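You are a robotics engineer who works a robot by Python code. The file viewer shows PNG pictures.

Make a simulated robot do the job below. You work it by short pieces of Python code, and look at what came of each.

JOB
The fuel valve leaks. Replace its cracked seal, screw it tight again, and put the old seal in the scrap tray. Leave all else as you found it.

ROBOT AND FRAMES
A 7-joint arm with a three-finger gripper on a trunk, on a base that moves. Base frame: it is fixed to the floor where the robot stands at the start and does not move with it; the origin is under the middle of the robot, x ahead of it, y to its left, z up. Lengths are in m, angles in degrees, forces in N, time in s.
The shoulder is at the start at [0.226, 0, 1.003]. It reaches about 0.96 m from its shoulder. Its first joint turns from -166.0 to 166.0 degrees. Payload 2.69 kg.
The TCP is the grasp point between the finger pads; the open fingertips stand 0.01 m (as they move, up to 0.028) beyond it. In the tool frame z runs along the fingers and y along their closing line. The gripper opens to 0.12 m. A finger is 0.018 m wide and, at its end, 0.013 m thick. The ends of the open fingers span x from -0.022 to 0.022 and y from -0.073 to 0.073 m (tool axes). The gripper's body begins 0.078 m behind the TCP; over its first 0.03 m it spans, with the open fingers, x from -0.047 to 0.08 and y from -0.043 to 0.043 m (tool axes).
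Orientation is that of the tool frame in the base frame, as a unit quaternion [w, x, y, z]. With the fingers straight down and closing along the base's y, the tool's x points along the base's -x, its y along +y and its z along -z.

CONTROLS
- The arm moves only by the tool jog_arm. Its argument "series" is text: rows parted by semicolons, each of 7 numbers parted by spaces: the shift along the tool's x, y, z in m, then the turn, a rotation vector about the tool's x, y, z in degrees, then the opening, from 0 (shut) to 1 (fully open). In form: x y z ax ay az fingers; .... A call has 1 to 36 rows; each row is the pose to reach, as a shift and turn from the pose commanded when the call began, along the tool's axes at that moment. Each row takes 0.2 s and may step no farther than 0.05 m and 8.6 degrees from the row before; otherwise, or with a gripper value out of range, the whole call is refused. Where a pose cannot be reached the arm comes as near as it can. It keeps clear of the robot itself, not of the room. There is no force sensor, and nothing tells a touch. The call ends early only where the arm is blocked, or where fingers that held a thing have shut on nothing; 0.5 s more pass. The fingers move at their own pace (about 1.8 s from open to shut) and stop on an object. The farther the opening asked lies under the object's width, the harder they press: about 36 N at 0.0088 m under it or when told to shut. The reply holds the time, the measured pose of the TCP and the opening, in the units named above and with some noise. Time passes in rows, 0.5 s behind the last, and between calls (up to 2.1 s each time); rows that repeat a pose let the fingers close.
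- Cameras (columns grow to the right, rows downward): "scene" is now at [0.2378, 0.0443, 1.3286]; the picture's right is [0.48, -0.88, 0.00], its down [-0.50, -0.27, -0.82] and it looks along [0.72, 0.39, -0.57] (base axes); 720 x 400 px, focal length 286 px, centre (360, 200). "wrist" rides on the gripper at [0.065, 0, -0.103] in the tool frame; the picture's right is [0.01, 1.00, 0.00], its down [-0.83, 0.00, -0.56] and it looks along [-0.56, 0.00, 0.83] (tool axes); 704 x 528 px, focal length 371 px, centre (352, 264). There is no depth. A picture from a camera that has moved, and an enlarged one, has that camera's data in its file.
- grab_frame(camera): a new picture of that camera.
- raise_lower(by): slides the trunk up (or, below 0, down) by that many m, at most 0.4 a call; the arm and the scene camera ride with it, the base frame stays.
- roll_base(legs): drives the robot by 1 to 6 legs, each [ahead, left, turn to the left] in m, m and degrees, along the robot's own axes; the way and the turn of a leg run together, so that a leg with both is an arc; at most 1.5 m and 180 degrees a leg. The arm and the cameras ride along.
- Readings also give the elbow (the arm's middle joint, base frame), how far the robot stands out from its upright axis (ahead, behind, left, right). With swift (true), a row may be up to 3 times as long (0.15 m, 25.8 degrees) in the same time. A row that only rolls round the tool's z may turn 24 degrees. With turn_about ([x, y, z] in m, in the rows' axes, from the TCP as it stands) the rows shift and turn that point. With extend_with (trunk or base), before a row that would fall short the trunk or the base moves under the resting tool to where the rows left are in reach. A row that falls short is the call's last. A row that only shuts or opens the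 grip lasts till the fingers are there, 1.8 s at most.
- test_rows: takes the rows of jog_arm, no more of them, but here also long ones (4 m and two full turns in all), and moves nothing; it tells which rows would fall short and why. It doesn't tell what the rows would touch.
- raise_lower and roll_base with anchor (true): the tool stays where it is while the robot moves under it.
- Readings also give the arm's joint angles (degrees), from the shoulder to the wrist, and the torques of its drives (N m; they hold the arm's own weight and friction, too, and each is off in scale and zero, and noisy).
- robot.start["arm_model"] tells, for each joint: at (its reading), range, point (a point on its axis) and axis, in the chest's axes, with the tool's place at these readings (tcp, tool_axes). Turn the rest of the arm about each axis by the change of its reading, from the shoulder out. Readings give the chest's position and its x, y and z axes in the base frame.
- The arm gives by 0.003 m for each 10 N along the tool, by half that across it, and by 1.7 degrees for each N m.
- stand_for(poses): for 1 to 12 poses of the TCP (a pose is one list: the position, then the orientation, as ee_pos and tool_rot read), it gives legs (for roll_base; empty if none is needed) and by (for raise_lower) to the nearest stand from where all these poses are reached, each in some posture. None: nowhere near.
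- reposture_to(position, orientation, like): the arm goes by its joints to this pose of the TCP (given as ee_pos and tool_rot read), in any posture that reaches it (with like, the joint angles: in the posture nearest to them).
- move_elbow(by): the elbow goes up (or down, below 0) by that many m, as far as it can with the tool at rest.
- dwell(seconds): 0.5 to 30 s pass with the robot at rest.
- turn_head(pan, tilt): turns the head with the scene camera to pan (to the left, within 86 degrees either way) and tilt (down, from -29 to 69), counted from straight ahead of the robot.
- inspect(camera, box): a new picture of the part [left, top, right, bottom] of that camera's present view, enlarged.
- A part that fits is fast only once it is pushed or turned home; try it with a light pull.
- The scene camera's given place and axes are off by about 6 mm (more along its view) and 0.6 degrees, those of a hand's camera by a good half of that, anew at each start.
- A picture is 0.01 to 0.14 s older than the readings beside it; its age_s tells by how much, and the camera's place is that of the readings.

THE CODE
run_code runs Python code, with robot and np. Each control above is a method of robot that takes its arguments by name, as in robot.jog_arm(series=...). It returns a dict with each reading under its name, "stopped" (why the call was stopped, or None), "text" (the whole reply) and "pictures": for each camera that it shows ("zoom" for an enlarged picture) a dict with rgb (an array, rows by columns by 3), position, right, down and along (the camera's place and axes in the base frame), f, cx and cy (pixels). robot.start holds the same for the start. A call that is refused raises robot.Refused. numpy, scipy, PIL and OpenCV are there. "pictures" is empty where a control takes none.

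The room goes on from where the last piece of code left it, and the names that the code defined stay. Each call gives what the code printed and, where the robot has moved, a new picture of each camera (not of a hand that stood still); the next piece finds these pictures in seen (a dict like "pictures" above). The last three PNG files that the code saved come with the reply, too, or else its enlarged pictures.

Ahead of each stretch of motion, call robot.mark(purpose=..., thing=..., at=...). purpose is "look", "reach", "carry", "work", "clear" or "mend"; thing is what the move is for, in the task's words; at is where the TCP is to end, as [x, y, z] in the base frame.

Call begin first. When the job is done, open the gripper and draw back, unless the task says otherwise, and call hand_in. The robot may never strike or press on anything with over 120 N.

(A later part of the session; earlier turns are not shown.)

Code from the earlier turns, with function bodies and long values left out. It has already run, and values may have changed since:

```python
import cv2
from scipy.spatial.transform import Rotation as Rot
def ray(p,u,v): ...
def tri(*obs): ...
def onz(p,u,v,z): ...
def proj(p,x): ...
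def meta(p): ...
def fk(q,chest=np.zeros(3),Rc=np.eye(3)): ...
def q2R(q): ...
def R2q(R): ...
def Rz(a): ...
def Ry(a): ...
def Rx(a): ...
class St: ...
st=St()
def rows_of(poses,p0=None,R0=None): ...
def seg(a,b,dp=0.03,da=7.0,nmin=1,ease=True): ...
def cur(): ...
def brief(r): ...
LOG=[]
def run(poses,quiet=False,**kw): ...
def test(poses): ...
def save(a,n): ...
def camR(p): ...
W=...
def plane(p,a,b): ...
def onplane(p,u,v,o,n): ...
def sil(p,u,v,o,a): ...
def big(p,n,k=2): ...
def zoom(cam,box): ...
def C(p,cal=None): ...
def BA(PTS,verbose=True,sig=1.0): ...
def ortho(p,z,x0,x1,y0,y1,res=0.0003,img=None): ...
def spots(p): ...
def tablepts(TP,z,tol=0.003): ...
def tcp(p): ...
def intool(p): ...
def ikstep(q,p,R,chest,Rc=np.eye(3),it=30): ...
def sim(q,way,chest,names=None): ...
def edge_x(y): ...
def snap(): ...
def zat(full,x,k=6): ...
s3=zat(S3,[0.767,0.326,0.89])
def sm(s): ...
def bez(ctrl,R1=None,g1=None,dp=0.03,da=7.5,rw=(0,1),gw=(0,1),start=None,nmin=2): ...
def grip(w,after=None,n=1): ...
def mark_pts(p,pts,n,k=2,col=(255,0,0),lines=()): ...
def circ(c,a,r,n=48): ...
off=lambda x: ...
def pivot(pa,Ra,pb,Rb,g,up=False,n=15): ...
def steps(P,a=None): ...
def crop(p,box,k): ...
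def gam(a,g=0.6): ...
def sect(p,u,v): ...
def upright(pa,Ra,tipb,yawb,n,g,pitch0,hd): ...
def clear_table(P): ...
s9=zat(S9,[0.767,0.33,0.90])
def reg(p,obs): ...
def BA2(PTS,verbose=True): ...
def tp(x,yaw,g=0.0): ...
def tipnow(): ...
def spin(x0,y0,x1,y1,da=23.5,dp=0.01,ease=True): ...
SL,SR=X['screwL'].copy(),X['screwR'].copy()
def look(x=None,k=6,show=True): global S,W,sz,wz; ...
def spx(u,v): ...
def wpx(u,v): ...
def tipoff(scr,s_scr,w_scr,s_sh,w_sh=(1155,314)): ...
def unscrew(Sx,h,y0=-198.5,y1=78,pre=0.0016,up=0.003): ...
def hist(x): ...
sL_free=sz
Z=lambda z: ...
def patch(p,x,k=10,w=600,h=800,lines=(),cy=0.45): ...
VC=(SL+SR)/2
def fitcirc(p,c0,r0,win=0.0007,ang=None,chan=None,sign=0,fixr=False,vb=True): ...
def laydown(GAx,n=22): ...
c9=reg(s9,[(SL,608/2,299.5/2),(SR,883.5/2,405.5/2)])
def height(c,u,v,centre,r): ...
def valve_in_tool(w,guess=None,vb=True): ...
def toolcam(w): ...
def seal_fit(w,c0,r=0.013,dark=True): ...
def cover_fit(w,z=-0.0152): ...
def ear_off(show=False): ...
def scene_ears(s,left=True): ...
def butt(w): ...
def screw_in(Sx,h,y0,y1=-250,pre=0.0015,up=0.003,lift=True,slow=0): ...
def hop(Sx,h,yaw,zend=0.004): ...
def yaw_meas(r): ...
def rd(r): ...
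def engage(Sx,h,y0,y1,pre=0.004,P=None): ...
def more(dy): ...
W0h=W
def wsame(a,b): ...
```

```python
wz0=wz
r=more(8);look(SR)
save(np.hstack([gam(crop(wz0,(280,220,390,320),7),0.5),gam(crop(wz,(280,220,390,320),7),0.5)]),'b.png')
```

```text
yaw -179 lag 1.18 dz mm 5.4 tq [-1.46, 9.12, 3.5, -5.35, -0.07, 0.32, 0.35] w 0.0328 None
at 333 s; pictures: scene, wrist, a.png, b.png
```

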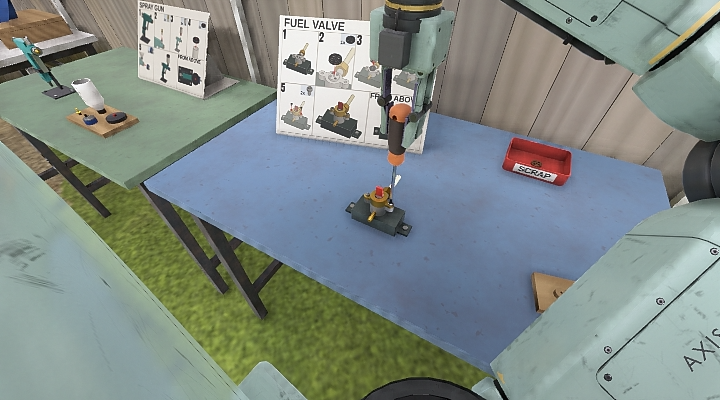

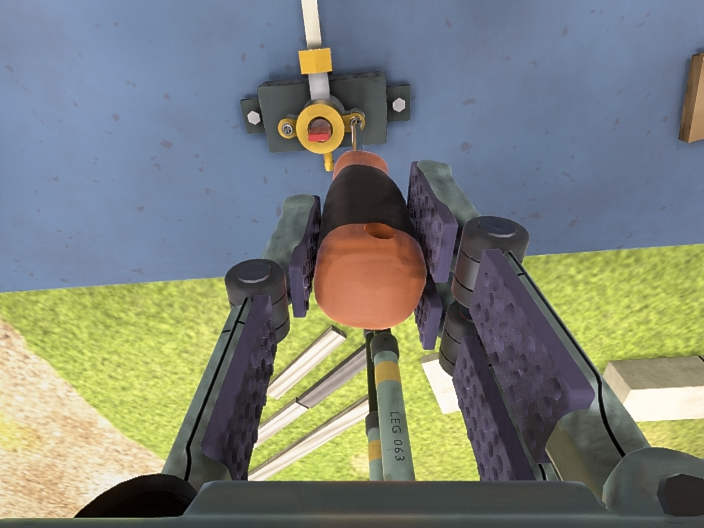

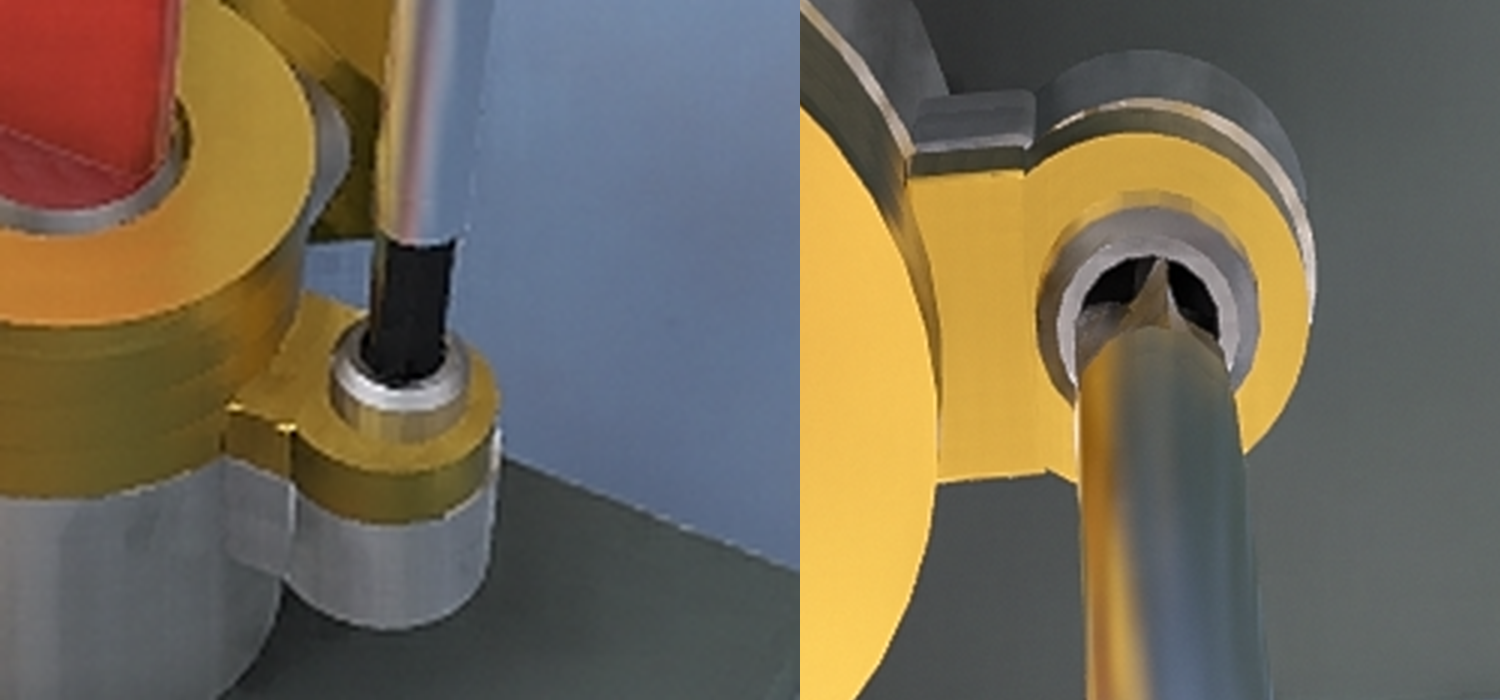

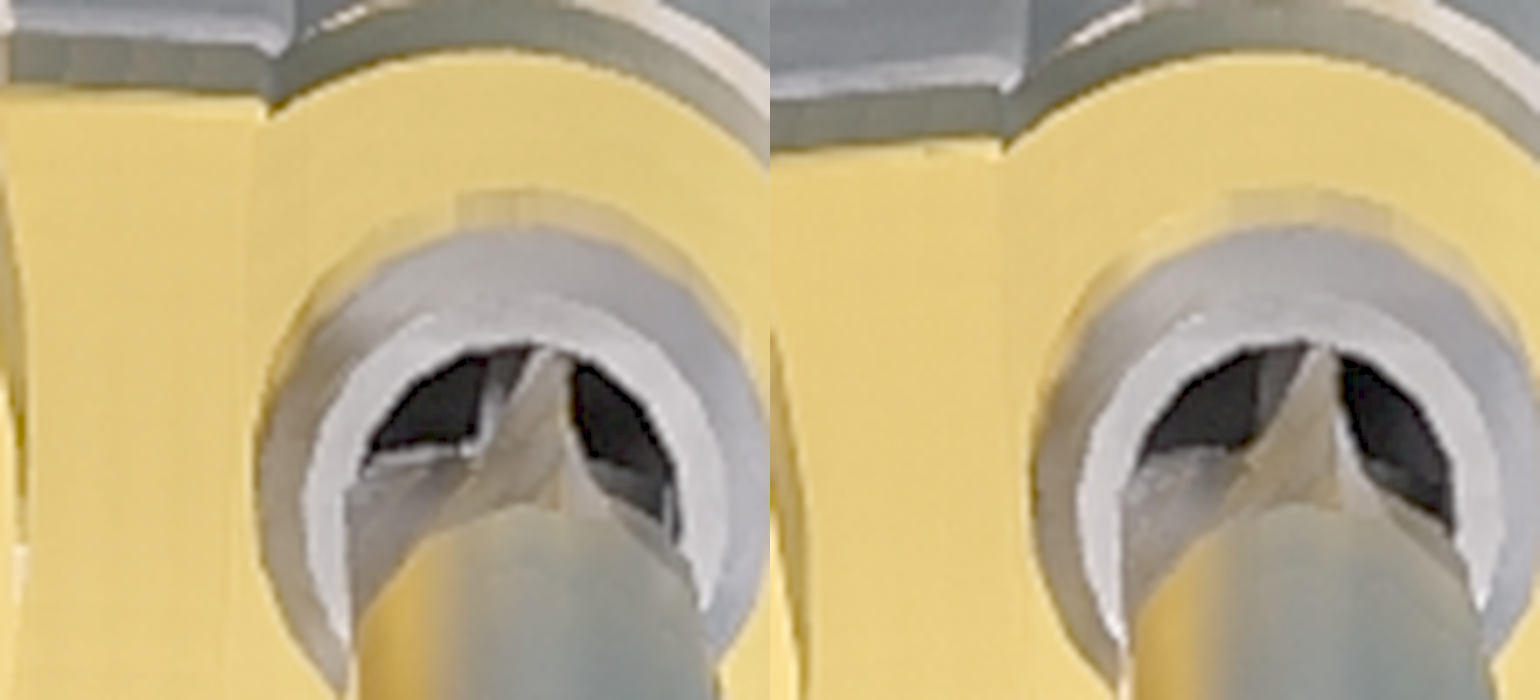

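```python
for c,r in LOG[:42]:
    R=q2R(r['tool_rot']);lag=np.degrees(Rot.from_matrix(R@c[1].T).as_rotvec())[2]
    print(r['t'],np.round(c[0],4),np.round(1000*(np.array(r['ee_pos'])-c[0]),1)[2],round(lag,2),r['joint angles'][-1],r['joint torques'][-1])
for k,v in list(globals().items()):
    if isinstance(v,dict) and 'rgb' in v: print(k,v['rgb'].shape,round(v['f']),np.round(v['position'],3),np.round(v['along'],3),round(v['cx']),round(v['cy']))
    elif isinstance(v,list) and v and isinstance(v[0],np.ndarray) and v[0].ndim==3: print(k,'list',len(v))
import os,glob;print(glob.glob('*.png'))
```

```text
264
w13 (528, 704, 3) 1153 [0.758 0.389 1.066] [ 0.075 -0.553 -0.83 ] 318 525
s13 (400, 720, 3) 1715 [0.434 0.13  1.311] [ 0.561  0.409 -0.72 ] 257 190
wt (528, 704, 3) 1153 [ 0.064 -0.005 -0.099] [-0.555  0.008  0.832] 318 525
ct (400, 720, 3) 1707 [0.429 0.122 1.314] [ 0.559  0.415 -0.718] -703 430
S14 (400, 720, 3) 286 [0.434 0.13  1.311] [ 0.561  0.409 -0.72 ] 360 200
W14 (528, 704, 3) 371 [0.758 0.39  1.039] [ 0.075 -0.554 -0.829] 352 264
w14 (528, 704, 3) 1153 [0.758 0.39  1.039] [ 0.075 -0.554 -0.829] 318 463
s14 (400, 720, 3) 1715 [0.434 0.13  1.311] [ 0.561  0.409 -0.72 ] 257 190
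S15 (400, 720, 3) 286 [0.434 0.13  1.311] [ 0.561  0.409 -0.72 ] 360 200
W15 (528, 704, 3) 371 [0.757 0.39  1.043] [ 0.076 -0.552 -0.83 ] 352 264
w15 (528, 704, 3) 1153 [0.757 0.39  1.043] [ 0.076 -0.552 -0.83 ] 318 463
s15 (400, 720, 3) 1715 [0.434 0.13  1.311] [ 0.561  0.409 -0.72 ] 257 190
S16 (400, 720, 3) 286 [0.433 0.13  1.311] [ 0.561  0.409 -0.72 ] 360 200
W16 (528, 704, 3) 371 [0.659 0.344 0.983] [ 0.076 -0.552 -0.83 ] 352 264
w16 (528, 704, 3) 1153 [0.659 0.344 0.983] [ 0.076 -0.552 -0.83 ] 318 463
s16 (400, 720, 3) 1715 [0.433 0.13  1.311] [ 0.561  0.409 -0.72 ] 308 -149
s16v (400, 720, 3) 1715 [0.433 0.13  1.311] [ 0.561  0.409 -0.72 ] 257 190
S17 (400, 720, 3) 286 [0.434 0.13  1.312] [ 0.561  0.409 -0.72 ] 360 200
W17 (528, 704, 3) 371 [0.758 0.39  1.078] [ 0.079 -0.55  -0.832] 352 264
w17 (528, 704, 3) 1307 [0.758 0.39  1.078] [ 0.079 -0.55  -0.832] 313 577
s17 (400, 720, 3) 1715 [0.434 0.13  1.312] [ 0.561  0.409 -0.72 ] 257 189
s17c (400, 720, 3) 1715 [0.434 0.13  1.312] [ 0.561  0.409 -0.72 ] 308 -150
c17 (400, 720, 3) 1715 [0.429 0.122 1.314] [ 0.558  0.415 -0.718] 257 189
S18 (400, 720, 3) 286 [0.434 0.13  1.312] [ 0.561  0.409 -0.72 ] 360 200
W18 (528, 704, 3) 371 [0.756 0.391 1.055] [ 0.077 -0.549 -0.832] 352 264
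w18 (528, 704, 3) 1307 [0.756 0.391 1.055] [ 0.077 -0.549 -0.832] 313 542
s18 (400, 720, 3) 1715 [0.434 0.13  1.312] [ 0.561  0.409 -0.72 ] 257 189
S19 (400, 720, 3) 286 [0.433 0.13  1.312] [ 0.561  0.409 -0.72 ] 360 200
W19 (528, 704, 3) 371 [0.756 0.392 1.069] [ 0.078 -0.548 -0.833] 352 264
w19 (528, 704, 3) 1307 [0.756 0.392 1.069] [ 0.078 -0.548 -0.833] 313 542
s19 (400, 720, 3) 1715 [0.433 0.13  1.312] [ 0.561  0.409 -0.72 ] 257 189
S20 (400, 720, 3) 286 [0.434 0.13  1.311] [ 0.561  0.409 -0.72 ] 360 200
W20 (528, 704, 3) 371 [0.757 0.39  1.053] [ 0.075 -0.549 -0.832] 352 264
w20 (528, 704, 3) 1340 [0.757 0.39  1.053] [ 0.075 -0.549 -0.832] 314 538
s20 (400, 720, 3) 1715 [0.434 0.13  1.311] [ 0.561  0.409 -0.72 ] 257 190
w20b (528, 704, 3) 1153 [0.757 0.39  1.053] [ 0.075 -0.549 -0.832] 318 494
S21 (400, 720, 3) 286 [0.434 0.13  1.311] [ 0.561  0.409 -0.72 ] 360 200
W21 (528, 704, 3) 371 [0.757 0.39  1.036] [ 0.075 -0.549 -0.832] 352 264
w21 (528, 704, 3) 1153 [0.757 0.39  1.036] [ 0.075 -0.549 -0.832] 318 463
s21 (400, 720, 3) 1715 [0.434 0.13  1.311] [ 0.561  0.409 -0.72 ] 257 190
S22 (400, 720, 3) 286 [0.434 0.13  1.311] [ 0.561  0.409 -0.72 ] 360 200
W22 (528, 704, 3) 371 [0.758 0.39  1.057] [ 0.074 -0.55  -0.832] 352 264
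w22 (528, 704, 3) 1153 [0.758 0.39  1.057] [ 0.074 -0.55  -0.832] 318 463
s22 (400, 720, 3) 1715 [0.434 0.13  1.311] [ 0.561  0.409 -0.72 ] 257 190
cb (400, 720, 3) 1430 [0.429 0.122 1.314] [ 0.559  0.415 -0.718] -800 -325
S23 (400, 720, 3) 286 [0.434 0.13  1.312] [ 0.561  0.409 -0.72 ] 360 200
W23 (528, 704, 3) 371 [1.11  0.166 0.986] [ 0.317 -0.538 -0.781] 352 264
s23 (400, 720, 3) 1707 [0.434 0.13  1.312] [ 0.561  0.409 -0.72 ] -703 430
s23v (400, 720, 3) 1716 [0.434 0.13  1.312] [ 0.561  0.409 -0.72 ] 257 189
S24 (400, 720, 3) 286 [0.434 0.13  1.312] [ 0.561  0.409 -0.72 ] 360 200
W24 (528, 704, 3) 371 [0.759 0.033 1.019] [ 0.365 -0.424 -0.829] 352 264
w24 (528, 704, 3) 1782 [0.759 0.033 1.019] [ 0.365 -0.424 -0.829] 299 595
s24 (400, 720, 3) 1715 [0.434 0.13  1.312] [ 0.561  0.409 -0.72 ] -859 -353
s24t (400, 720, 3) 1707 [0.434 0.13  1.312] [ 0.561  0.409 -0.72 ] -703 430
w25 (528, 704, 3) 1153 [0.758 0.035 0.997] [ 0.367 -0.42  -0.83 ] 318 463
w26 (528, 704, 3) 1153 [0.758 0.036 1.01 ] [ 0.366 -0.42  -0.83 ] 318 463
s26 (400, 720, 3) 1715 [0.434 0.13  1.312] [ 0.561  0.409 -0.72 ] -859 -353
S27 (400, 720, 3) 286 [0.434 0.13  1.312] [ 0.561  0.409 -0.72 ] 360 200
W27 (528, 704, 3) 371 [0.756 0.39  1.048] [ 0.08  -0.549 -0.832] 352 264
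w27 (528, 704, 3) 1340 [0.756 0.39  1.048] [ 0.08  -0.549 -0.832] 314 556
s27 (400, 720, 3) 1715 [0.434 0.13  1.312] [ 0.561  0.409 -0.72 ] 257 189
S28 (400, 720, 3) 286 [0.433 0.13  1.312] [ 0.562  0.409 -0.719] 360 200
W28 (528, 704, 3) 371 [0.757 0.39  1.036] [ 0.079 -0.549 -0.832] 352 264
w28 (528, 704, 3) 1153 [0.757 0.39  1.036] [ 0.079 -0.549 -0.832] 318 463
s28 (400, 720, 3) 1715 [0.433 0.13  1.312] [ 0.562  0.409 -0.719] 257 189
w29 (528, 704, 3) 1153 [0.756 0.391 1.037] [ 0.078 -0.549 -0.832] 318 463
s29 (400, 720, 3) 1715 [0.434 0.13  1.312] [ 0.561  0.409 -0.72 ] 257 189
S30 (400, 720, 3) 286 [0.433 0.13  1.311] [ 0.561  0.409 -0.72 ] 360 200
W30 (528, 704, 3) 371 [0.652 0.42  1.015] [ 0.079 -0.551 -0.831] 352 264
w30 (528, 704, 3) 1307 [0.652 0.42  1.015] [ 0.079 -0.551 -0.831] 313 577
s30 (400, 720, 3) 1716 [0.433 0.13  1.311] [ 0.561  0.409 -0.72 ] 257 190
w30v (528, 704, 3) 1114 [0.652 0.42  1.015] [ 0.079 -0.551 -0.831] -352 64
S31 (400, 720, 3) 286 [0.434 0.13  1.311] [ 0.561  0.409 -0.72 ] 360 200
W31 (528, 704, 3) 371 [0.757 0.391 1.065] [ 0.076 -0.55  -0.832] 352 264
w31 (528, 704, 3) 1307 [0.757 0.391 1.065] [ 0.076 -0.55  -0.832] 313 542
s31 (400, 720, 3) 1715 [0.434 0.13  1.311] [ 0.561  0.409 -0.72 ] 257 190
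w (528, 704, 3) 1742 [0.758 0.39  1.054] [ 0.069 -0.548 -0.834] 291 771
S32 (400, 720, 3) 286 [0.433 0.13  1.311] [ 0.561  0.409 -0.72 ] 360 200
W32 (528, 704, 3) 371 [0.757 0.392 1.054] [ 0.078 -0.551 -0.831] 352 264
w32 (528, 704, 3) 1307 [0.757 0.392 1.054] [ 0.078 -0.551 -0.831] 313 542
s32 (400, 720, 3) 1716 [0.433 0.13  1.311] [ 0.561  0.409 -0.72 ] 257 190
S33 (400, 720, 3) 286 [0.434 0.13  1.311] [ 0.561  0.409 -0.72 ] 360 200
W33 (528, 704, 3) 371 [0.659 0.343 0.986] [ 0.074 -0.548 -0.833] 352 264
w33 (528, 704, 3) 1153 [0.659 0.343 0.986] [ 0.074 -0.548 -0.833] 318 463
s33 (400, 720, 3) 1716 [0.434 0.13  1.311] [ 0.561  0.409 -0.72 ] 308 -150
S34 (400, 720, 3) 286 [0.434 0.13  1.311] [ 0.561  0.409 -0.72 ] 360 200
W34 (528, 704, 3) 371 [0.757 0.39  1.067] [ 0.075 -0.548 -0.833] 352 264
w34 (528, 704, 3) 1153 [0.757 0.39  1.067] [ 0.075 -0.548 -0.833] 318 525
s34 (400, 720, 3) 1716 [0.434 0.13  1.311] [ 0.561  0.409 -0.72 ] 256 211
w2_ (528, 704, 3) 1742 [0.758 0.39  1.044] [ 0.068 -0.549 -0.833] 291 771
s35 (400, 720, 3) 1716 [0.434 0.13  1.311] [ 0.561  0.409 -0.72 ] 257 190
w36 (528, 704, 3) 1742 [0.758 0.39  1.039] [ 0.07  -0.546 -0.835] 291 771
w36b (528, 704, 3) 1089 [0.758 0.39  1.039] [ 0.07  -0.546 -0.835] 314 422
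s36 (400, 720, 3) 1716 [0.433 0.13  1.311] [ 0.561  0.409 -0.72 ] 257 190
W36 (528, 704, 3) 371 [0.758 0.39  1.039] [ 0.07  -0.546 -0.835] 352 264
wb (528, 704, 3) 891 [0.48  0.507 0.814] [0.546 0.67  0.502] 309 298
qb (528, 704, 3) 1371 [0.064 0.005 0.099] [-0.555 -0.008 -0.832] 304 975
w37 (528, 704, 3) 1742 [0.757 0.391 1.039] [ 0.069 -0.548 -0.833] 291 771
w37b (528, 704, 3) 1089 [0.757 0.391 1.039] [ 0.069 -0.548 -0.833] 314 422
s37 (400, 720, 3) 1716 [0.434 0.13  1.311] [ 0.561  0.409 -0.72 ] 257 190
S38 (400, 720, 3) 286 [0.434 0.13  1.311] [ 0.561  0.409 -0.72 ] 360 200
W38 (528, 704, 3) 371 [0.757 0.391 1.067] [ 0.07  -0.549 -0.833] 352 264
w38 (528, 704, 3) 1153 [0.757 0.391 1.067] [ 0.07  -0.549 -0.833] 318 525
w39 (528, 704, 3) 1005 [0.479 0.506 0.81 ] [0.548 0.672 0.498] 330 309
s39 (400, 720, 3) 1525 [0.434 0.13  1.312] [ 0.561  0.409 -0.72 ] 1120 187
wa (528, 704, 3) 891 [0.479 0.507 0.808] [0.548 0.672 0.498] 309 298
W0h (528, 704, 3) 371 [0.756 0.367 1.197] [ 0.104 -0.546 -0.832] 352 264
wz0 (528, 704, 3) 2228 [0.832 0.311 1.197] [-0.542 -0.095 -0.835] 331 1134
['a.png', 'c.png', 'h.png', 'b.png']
at 333 s; pictures: none, as the robot has not moved
```

```python
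for c,r in LOG[:40]:
    R=q2R(r['tool_rot']);lag=np.degrees(Rot.from_matrix(R@c[1].T).as_rotvec())[2]
    print(r['t'],np.round(c[0],4),np.round(1000*(np.array(r['ee_pos'])-c[0]),1)[2],round(lag,2),r['joint angles'][-1],r['joint torques'][-1])
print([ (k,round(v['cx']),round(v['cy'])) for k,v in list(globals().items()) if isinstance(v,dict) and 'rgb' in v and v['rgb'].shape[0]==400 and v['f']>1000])
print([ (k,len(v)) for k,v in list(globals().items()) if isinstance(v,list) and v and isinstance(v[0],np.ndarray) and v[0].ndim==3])
```

```text
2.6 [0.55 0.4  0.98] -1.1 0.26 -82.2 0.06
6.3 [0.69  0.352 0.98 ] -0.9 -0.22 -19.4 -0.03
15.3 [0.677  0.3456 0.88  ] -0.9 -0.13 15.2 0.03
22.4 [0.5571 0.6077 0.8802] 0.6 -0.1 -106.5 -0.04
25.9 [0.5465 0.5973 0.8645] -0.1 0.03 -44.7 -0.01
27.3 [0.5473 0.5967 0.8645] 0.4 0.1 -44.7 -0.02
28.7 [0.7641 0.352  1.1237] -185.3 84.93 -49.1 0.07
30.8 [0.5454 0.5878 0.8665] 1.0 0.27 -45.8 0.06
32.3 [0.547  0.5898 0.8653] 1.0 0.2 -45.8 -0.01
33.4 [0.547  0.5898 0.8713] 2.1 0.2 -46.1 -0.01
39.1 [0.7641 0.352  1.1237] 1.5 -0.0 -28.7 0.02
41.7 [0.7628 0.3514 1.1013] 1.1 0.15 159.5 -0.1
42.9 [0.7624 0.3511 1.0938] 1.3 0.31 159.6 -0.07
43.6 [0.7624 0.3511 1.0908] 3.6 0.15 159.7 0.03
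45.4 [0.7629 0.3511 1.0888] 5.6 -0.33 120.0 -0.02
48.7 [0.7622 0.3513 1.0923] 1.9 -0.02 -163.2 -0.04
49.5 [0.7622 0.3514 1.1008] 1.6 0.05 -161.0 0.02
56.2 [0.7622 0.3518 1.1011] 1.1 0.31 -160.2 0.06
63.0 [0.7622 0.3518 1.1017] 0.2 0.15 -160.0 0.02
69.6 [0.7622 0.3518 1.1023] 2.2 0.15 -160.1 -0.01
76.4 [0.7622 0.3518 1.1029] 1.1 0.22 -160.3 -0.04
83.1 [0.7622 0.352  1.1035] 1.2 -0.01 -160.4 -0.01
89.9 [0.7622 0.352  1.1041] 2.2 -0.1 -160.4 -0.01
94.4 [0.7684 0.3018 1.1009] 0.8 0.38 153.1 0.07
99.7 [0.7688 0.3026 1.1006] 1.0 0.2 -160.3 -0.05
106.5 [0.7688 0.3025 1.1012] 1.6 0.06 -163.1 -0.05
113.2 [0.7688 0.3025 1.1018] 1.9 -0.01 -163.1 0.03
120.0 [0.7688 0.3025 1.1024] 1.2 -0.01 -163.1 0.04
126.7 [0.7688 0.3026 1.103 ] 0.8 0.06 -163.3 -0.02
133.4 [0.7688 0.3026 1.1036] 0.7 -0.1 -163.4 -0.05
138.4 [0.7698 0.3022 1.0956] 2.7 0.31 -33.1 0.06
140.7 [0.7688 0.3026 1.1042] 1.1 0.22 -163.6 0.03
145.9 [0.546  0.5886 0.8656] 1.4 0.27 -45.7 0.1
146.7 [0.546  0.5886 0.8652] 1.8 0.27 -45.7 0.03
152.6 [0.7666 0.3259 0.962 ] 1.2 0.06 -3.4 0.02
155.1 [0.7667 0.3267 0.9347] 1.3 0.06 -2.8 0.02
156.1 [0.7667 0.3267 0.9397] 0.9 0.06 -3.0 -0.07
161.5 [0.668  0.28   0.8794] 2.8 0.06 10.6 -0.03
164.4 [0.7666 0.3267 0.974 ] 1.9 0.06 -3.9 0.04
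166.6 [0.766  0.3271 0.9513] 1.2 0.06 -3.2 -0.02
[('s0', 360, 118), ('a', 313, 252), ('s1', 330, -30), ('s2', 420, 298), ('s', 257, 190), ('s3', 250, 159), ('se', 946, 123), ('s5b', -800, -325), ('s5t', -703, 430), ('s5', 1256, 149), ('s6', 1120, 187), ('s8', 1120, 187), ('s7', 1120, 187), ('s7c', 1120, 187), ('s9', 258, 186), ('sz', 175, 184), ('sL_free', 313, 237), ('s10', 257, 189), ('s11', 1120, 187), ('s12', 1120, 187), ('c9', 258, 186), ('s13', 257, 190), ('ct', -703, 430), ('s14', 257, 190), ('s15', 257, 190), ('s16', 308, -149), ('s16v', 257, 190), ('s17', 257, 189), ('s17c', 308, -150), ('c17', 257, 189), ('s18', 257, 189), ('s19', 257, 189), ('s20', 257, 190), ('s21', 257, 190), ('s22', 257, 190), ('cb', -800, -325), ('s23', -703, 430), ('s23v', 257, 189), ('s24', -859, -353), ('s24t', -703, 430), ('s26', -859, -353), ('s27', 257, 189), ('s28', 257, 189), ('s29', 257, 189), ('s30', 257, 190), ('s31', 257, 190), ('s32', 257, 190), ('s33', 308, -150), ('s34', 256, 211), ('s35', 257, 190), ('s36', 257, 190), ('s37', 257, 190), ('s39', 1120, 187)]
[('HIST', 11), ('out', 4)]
at 333 s; pictures: none, as the robot has not moved
```

```python
def warp(z,x,k=12,w=600,h=800):
    u,v=proj(C(z),x);M=np.array([[k,0,w/2-k*(u-0.5)],[0,k,h*0.3-k*(v-0.5)]],np.float32)
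    return cv2.warpAffine(np.ascontiguousarray(z['rgb']),M,(w,h),flags=cv2.INTER_CUBIC)
def align(a,b,mask):
    f=lambda z:cv2.GaussianBlur((z[...,0].astype(np.float32)-z[...,2]),(0,0),6)
    M=np.eye(2,3,dtype=np.float32);cc,M=cv2.findTransformECC(f(a),f(b),M,cv2.MOTION_TRANSLATION,(3,200,1e-6),mask,5)
    print(cc,M[:,2]);return cv2.warpAffine(b,M,(a.shape[1],a.shape[0]),flags=cv2.INTER_CUBIC|cv2.WARP_INVERSE_MAP)
A=warp(sz,SR);B=warp(c9,SR)
mask=np.ones(A.shape[:2],np.uint8);mask[:480,110:490]=0
B=align(A,B,mask)
o=np.hstack([B,A]).copy()
for k in range(0,800,40): o[k,::8]=(0,255,0)
save(o,'b.png')
for nm,z in (('old',B),('new',A)):
    pr=z[330:500,270:330,2].astype(float).mean(1);print(nm,np.round(pr[::6]).astype(int))
```

```text
0.9919798796291394 [28.6075 -7.2828]
old [139 134 142 156 161 158 156 157 160 161 130  87  65  70  69  68  66  66  65  64  56  47  50  61  65  62  58  55  53]
new [ 65 132 188 187 171 169 168 175 165 129  93  80  75  73  72  70  68  68  66  64  60  56  54  57  58  55  51  51  50]
at 333 s; pictures: b.png
```

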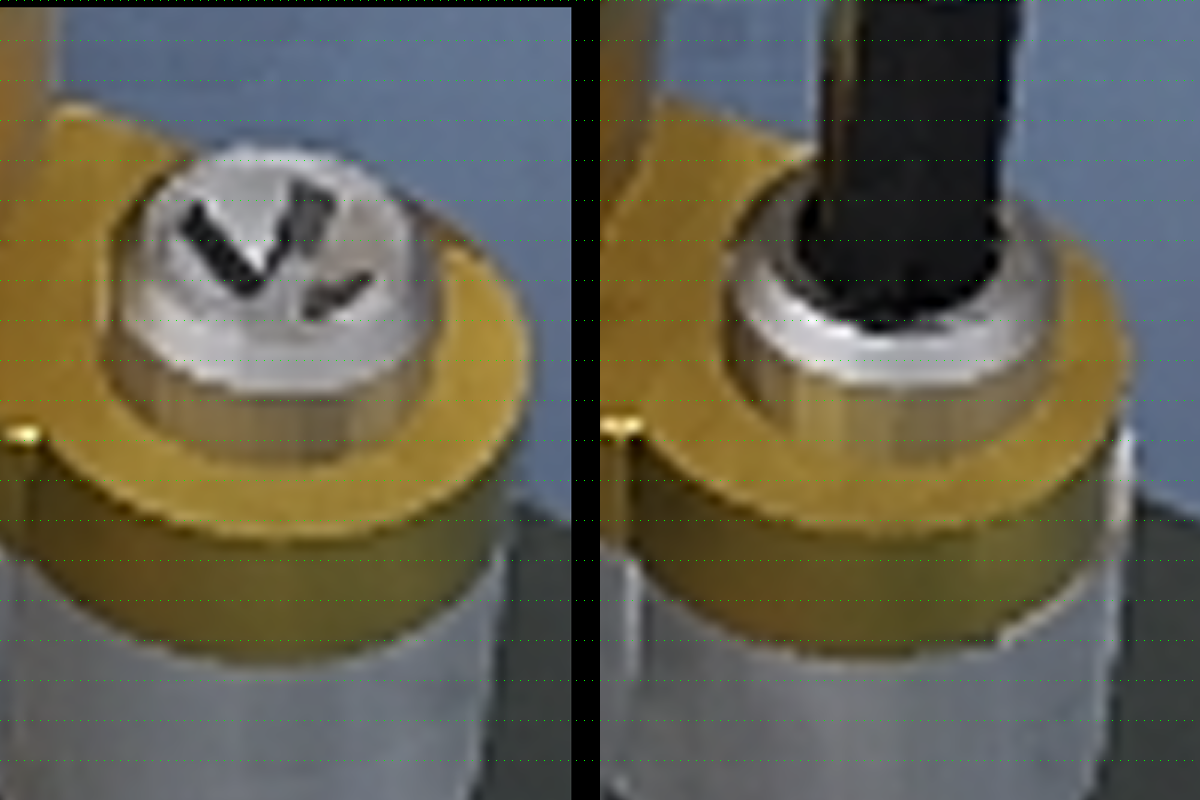

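```python
box=None
zs=[zat(S,VC if len(VC)==3 else np.r_[VC,0.9],6) for i in range(4)]
print(zs[0]['cx'],zs[0]['cy'],s9['cx'],s9['cy'],s9['position'],zs[0]['position'])
save(np.vstack([big(s9['rgb'],2) if False else cv2.resize(s9['rgb'],None,fx=2,fy=2),cv2.resize(zs[0]['rgb'],None,fx=2,fy=2)]),'b.png')
```

```text
245.5 210.5 258.0 185.6 [0.4335 0.1298 1.3115] [0.4328 0.1295 1.3112]
at 333 s; pictures: b.png
```

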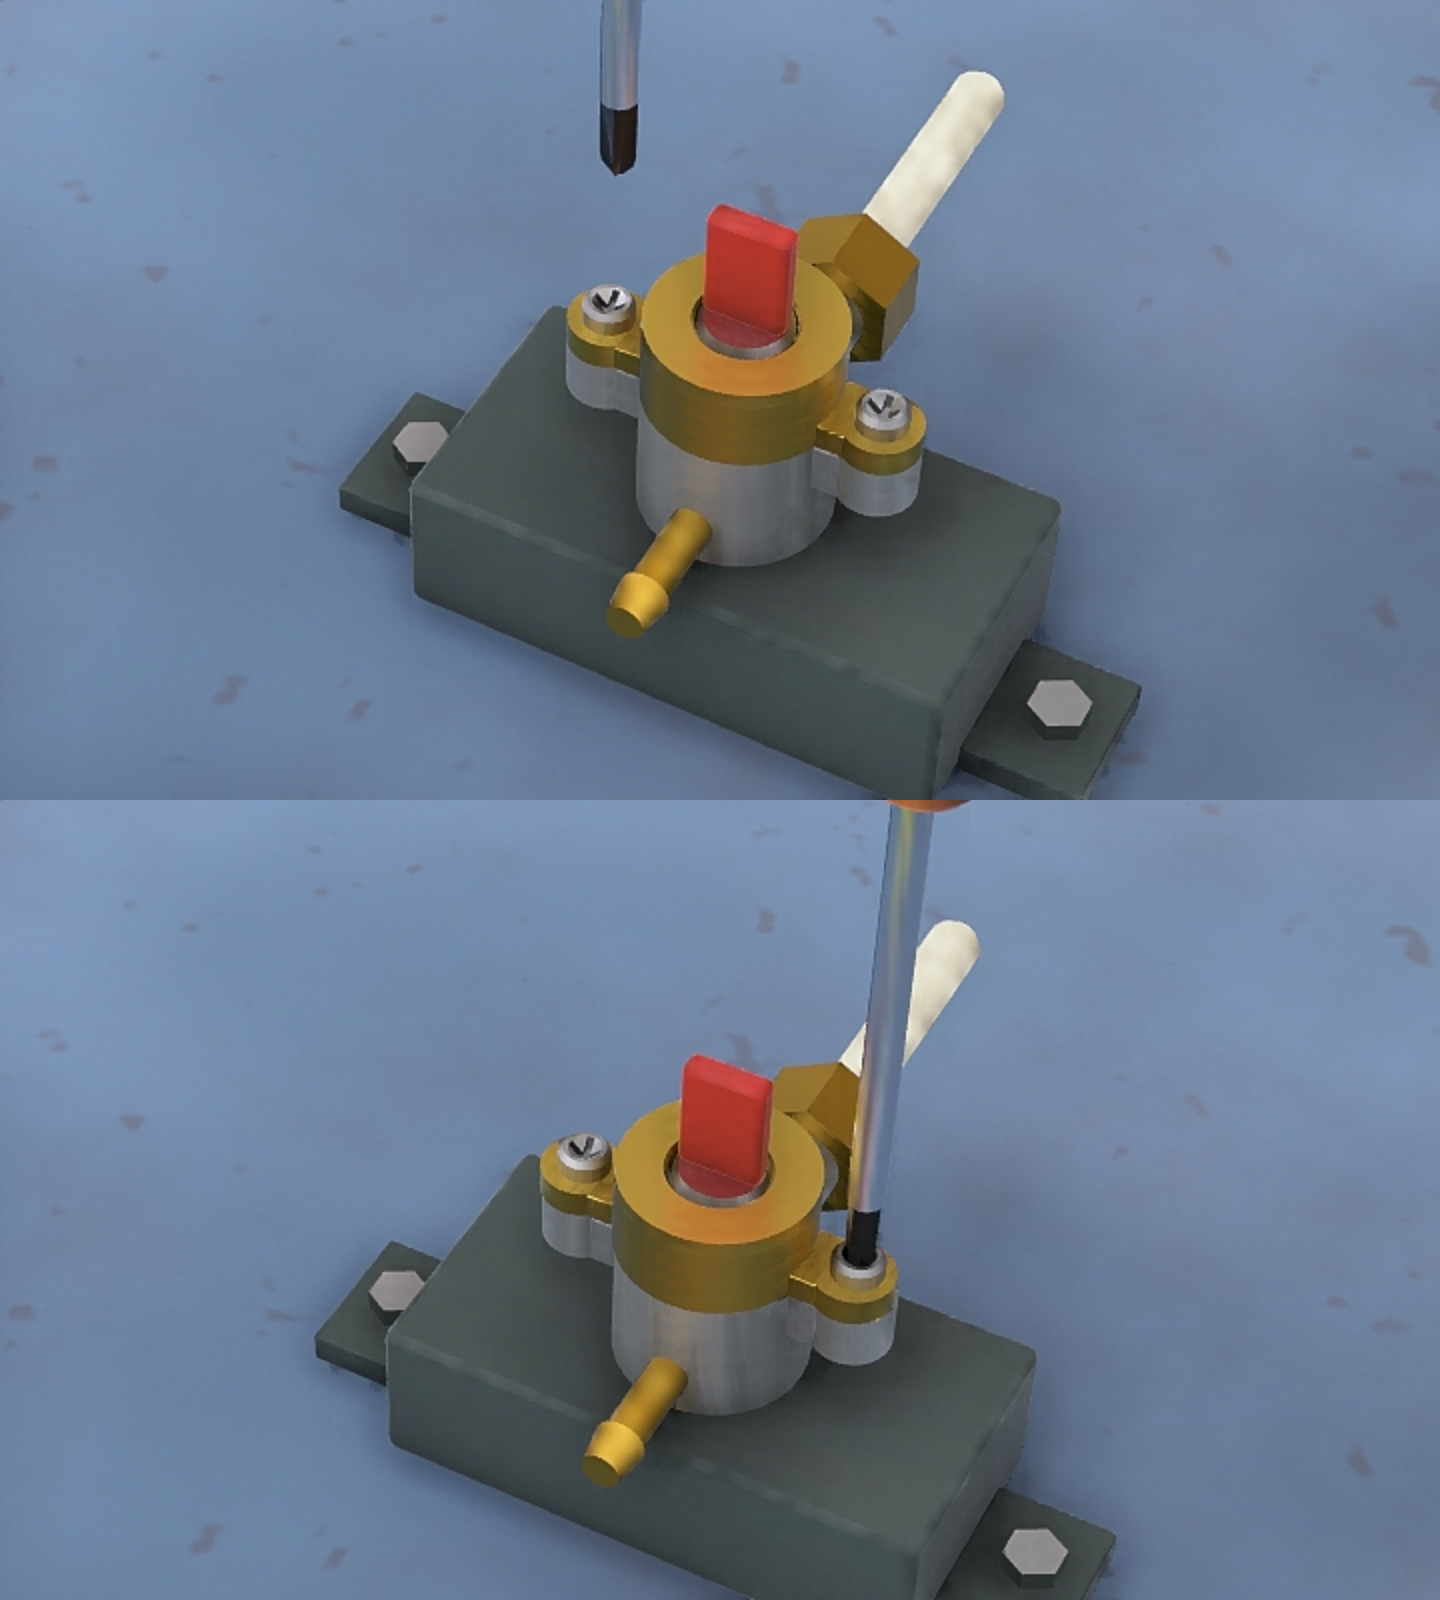

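```python
def regto(ref,z):
    m=np.zeros((400,720),np.uint8);m[145:370,160:580]=1;m[95:245,278:470]=0;m[245:262,400:470]=1;m[104:135,398:428]=1;m[30:55,485:510]=1
    f=lambda a:cv2.GaussianBlur(a['rgb'].astype(np.float32).mean(2),(0,0),1.0)
    M=np.array([[1,0,z['cx']-ref['cx']],[0,1,z['cy']-ref['cy']]],np.float32)
    cc,M=cv2.findTransformECC(f(ref),f(z),M,cv2.MOTION_AFFINE,(3,300,1e-7),cv2.warpAffine(m,M,(720,400)),3);return M
def patchk(z,M,c,k=12,w=500,h=600):
    T=np.array([[1/k,0,c[0]-w/2/k],[0,1/k,c[1]-h*0.4/k],[0,0,1]])
    return cv2.warpAffine(z['rgb'].astype(np.float32),(M@T).astype(np.float32),(w,h),flags=cv2.INTER_CUBIC|cv2.WARP_INVERSE_MAP)
def edge_row(p,x0=225,x1=275):
    pr=(p[300:440,x0:x1,2]/p[300:440,x0:x1,0]).mean(1);pb=p[300:440,x0:x1,2].mean(1);g=-np.gradient(cv2.GaussianBlur(pb[:,None],(0,0),4)[:,0]);g[:50]=0;i=g.argmax();w=g[i-12:i+13].clip(0);return 300+(w*np.arange(i-12,i+13)).sum()/w.sum()
def cmp_heads(zs):
    I=np.eye(2,3);out=[]
    Ms=[regto(s9,z) for z in zs]
    for c in ((304,150),(441.5,203)):
        a=patchk(s9,I,c);bs=[patchk(z,M,c) for z,M in zip(zs,Ms)];b=np.mean(bs,0)
        print('old',round(edge_row(a),1),'new',[round(edge_row(x),1) for x in bs]);out.append(np.hstack([a,b]))
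    o=np.vstack(out).clip(0,255).astype(np.uint8)
    for k in range(0,1200,40): o[k,::8]=(0,255,0)
    save(o,'b.png')
cmp_heads(zs)
print(12*(np.array(proj(C(s9),SR))-proj(C(s9),SR+[0,0,0.001])))
```

```text
old 370.3 new [np.float64(361.1), np.float64(361.0), np.float64(361.0), np.float64(361.0)]
old 377.9 new [np.float64(374.7), np.float64(374.6), np.float64(374.5), np.float64(374.5)]
[-2.8025 25.6533]
at 333 s; pictures: b.png
```

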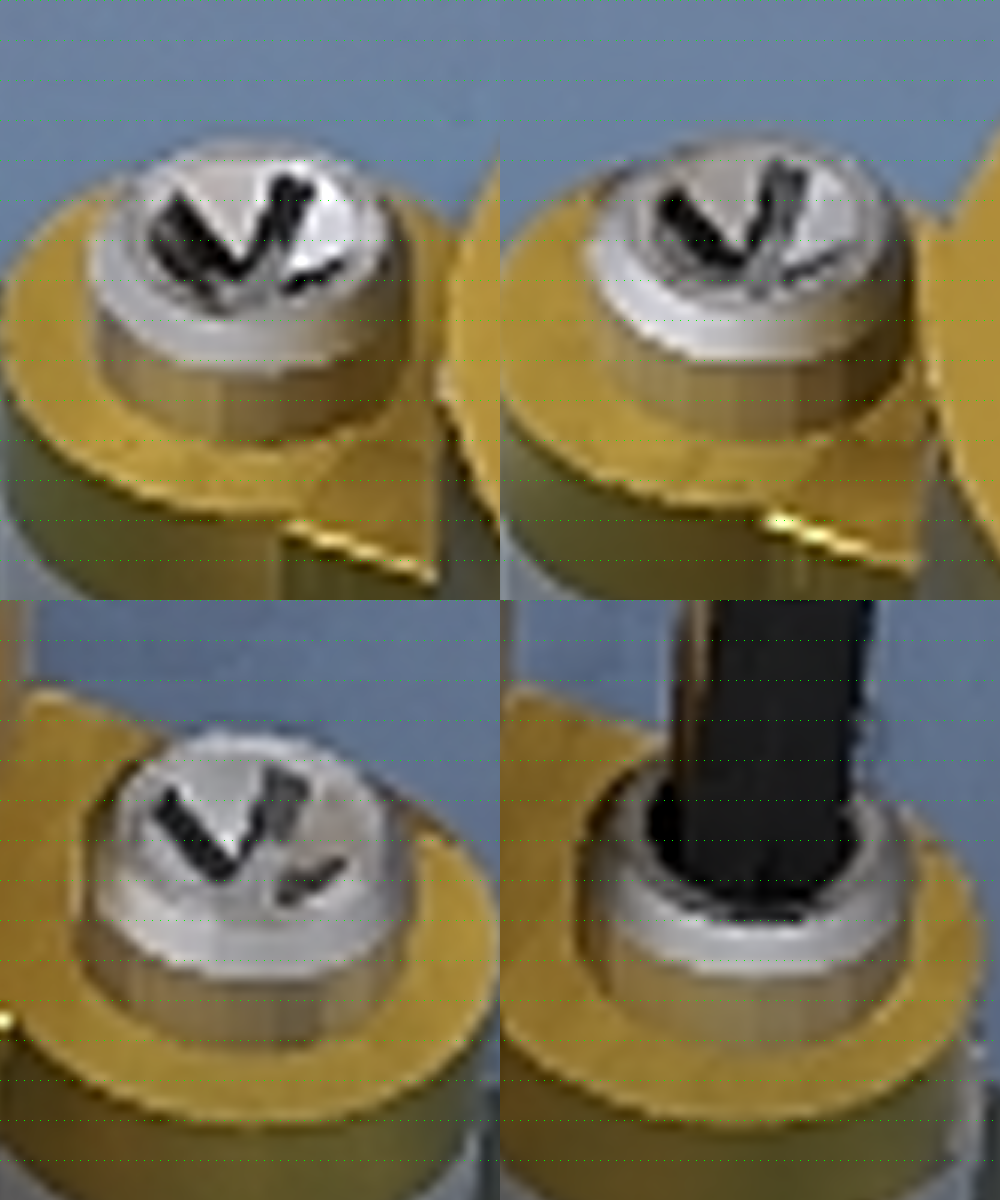

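```python
wz0=wz;Wb=W
r=more(16);look(SR)
save(np.hstack([gam(crop(wz0,(280,220,390,320),7),0.5),gam(crop(wz,(280,220,390,320),7),0.5)]),'b.png')
```

```text
yaw -195 lag 0.98 dz mm 5.4 tq [-1.86, 8.88, 3.12, -5.2, 0.2, 0.21, 0.44] w 0.0324 None
at 333 s; pictures: scene, wrist, a.png, b.png
```

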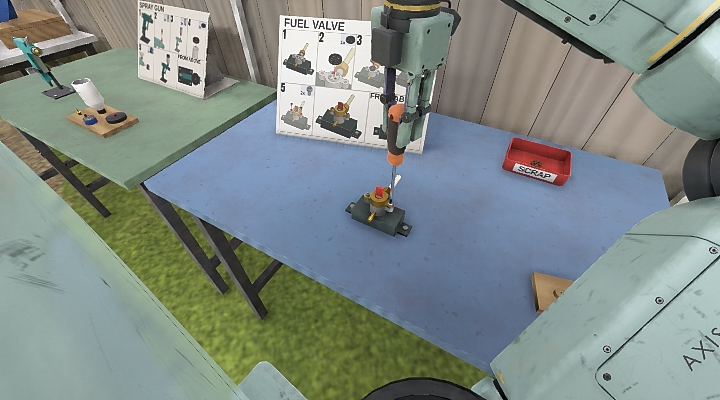

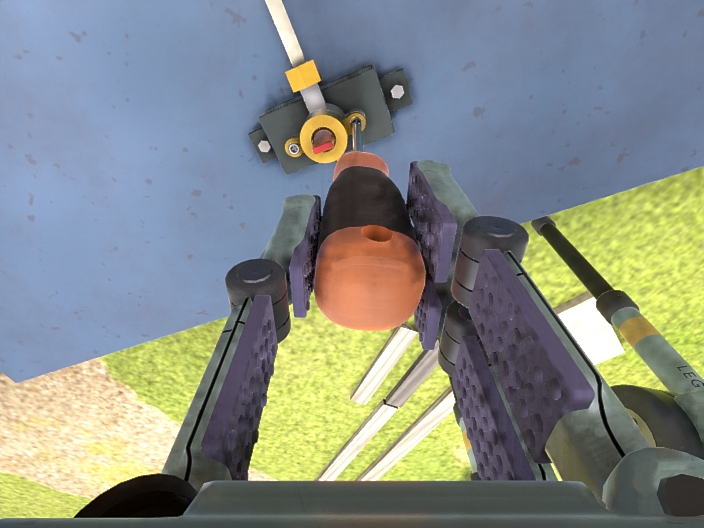

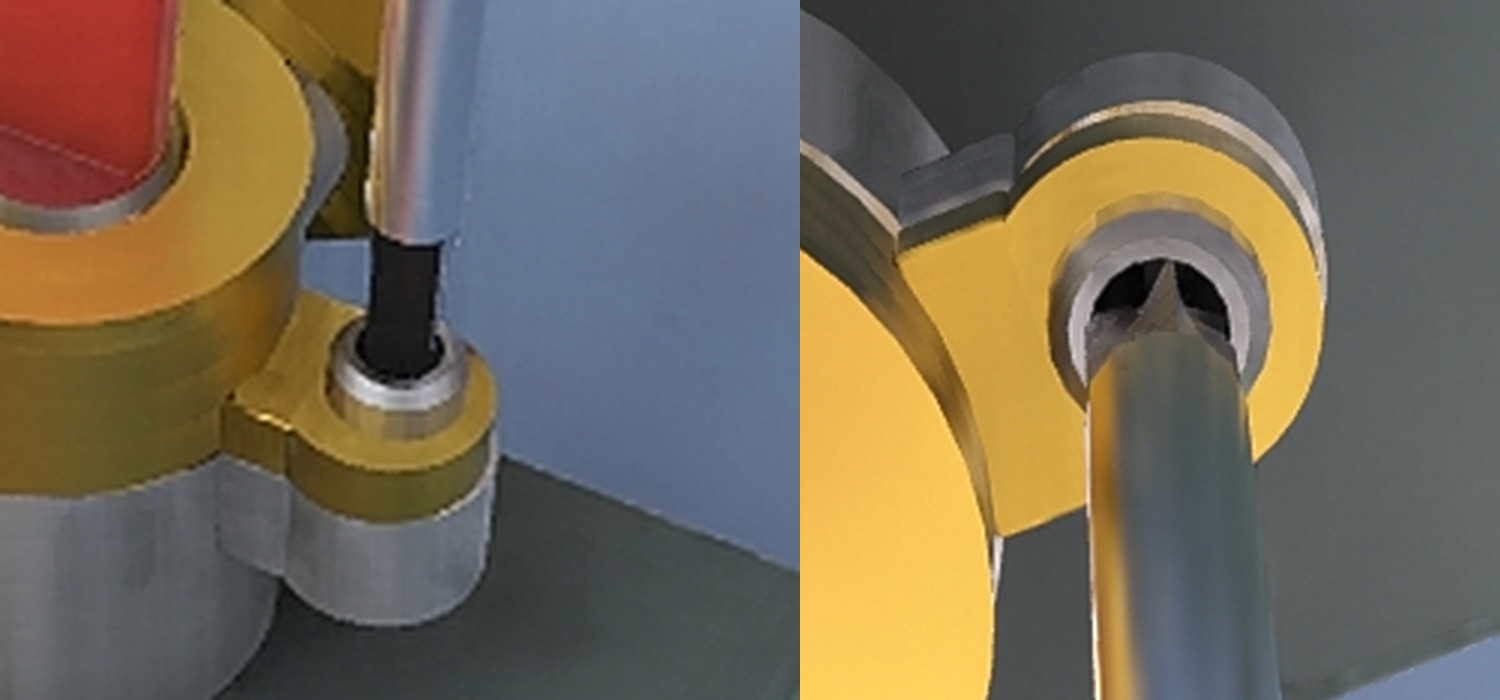

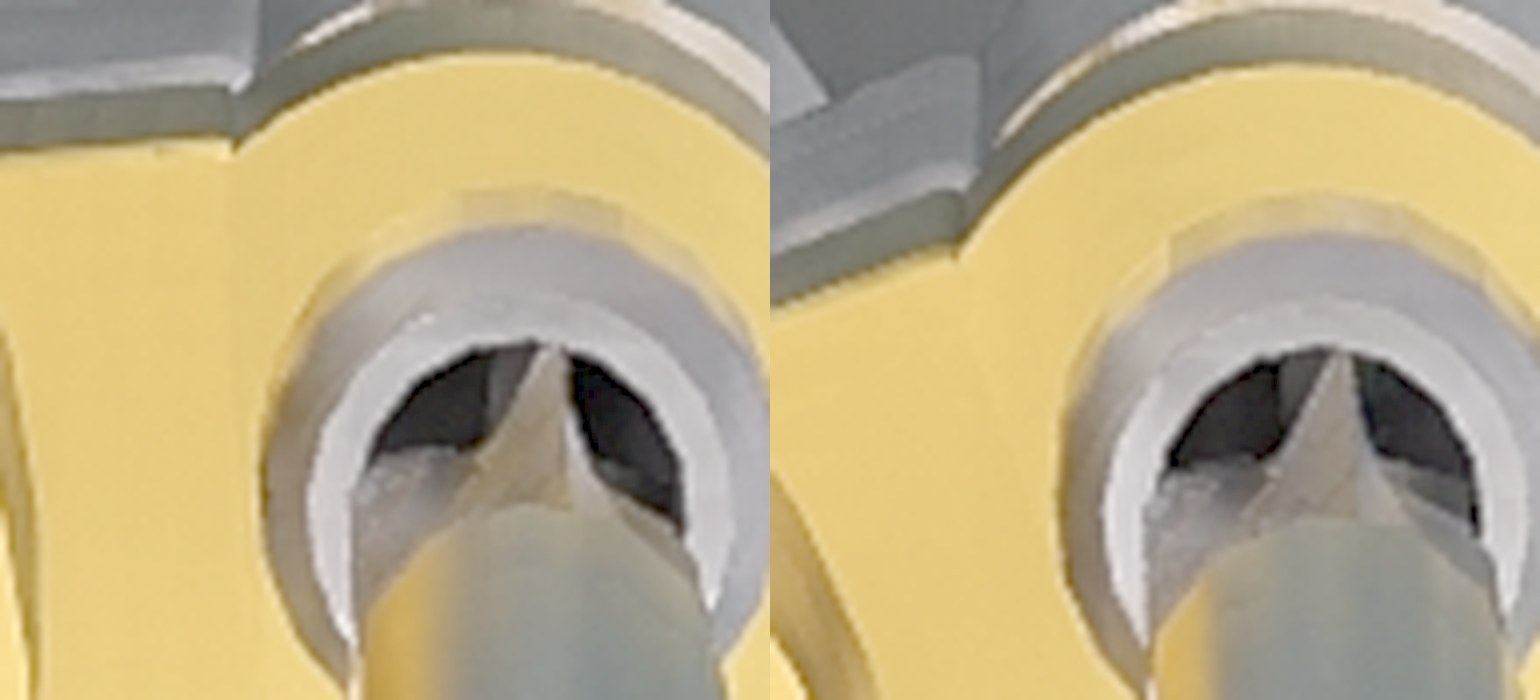

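```python
print([(r['t'],r['grip_width']) for c,r in LOG[8:34]])
def arc_row(p,cx):
    # sub-pixel edge of bright band along many columns, fitted by a parabola
    b=cv2.GaussianBlur(p[...,2],(0,0),4);xs=np.arange(cx-84,cx+85,4);ys=[]
    for x in xs:
        g=-np.gradient(b[:,x]);y0=int(372-0.0019*(x-cx)**2);i=y0-18+g[y0-18:y0+18].argmax();w=g[i-10:i+11].clip(0);ys.append((w*np.arange(i-10,i+11)).sum()/w.sum())
    return np.mean(ys)
def regto2(ref,z):
    m=np.zeros((400,720),np.uint8);m[145:340,200:540]=1;m[95:245,278:470]=0;m[245:262,400:470]=1
    f=lambda a:cv2.GaussianBlur(a['rgb'].astype(np.float32).mean(2),(0,0),1.0)
    M=np.array([[1,0,z['cx']-ref['cx']],[0,1,z['cy']-ref['cy']]],np.float32)
    cc,M=cv2.findTransformECC(f(ref),f(z),M,cv2.MOTION_EUCLIDEAN,(3,300,1e-7),cv2.warpAffine(m,M,(720,400)),3);return M,cc
rng=np.random.default_rng(0)
VC3=np.r_[VC[:2],0.905]
zs=[zat(S,VC3+rng.normal(0,0.002,3),6) for i in range(5)]
ims=[]
for nm,z in [('s9',s9),('s3',s3),('sLfree',sL_free)]+[('new',z) for z in zs]:
    try:
        M,cc=regto2(s9,z);pL=patchk(z,M,(304,150));pR=patchk(z,M,(441.5,203))
        print(nm,round(z['f']),z['position'],round(cc,4),round(arc_row(pL,245),1),round(arc_row(pR,245),1));ims.append(pR)
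    except Exception as e: print(nm,'fail')
save(np.hstack(ims[:4]).clip(0,255).astype(np.uint8),'b.png')
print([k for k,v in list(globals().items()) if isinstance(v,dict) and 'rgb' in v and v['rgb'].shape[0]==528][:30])
```

```text
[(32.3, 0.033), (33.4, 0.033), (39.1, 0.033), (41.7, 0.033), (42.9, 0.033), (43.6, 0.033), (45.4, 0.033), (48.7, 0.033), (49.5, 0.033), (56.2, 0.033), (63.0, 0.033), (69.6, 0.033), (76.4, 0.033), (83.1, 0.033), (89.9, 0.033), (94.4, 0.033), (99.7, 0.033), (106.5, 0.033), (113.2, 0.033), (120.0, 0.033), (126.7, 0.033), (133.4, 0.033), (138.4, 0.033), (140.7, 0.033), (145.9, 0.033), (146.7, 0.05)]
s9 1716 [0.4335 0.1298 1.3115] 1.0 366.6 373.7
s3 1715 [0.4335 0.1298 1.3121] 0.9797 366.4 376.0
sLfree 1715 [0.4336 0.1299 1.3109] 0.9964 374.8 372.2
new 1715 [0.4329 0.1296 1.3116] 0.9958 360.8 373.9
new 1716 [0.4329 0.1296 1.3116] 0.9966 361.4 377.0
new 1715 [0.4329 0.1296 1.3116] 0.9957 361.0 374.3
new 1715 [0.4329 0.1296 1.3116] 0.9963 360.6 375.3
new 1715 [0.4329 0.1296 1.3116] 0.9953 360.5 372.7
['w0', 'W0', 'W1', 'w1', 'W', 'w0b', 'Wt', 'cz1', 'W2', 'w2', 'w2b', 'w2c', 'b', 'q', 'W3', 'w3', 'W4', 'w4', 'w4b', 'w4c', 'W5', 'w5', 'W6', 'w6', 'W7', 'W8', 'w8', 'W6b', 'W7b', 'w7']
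at 333 s; pictures: b.png
```

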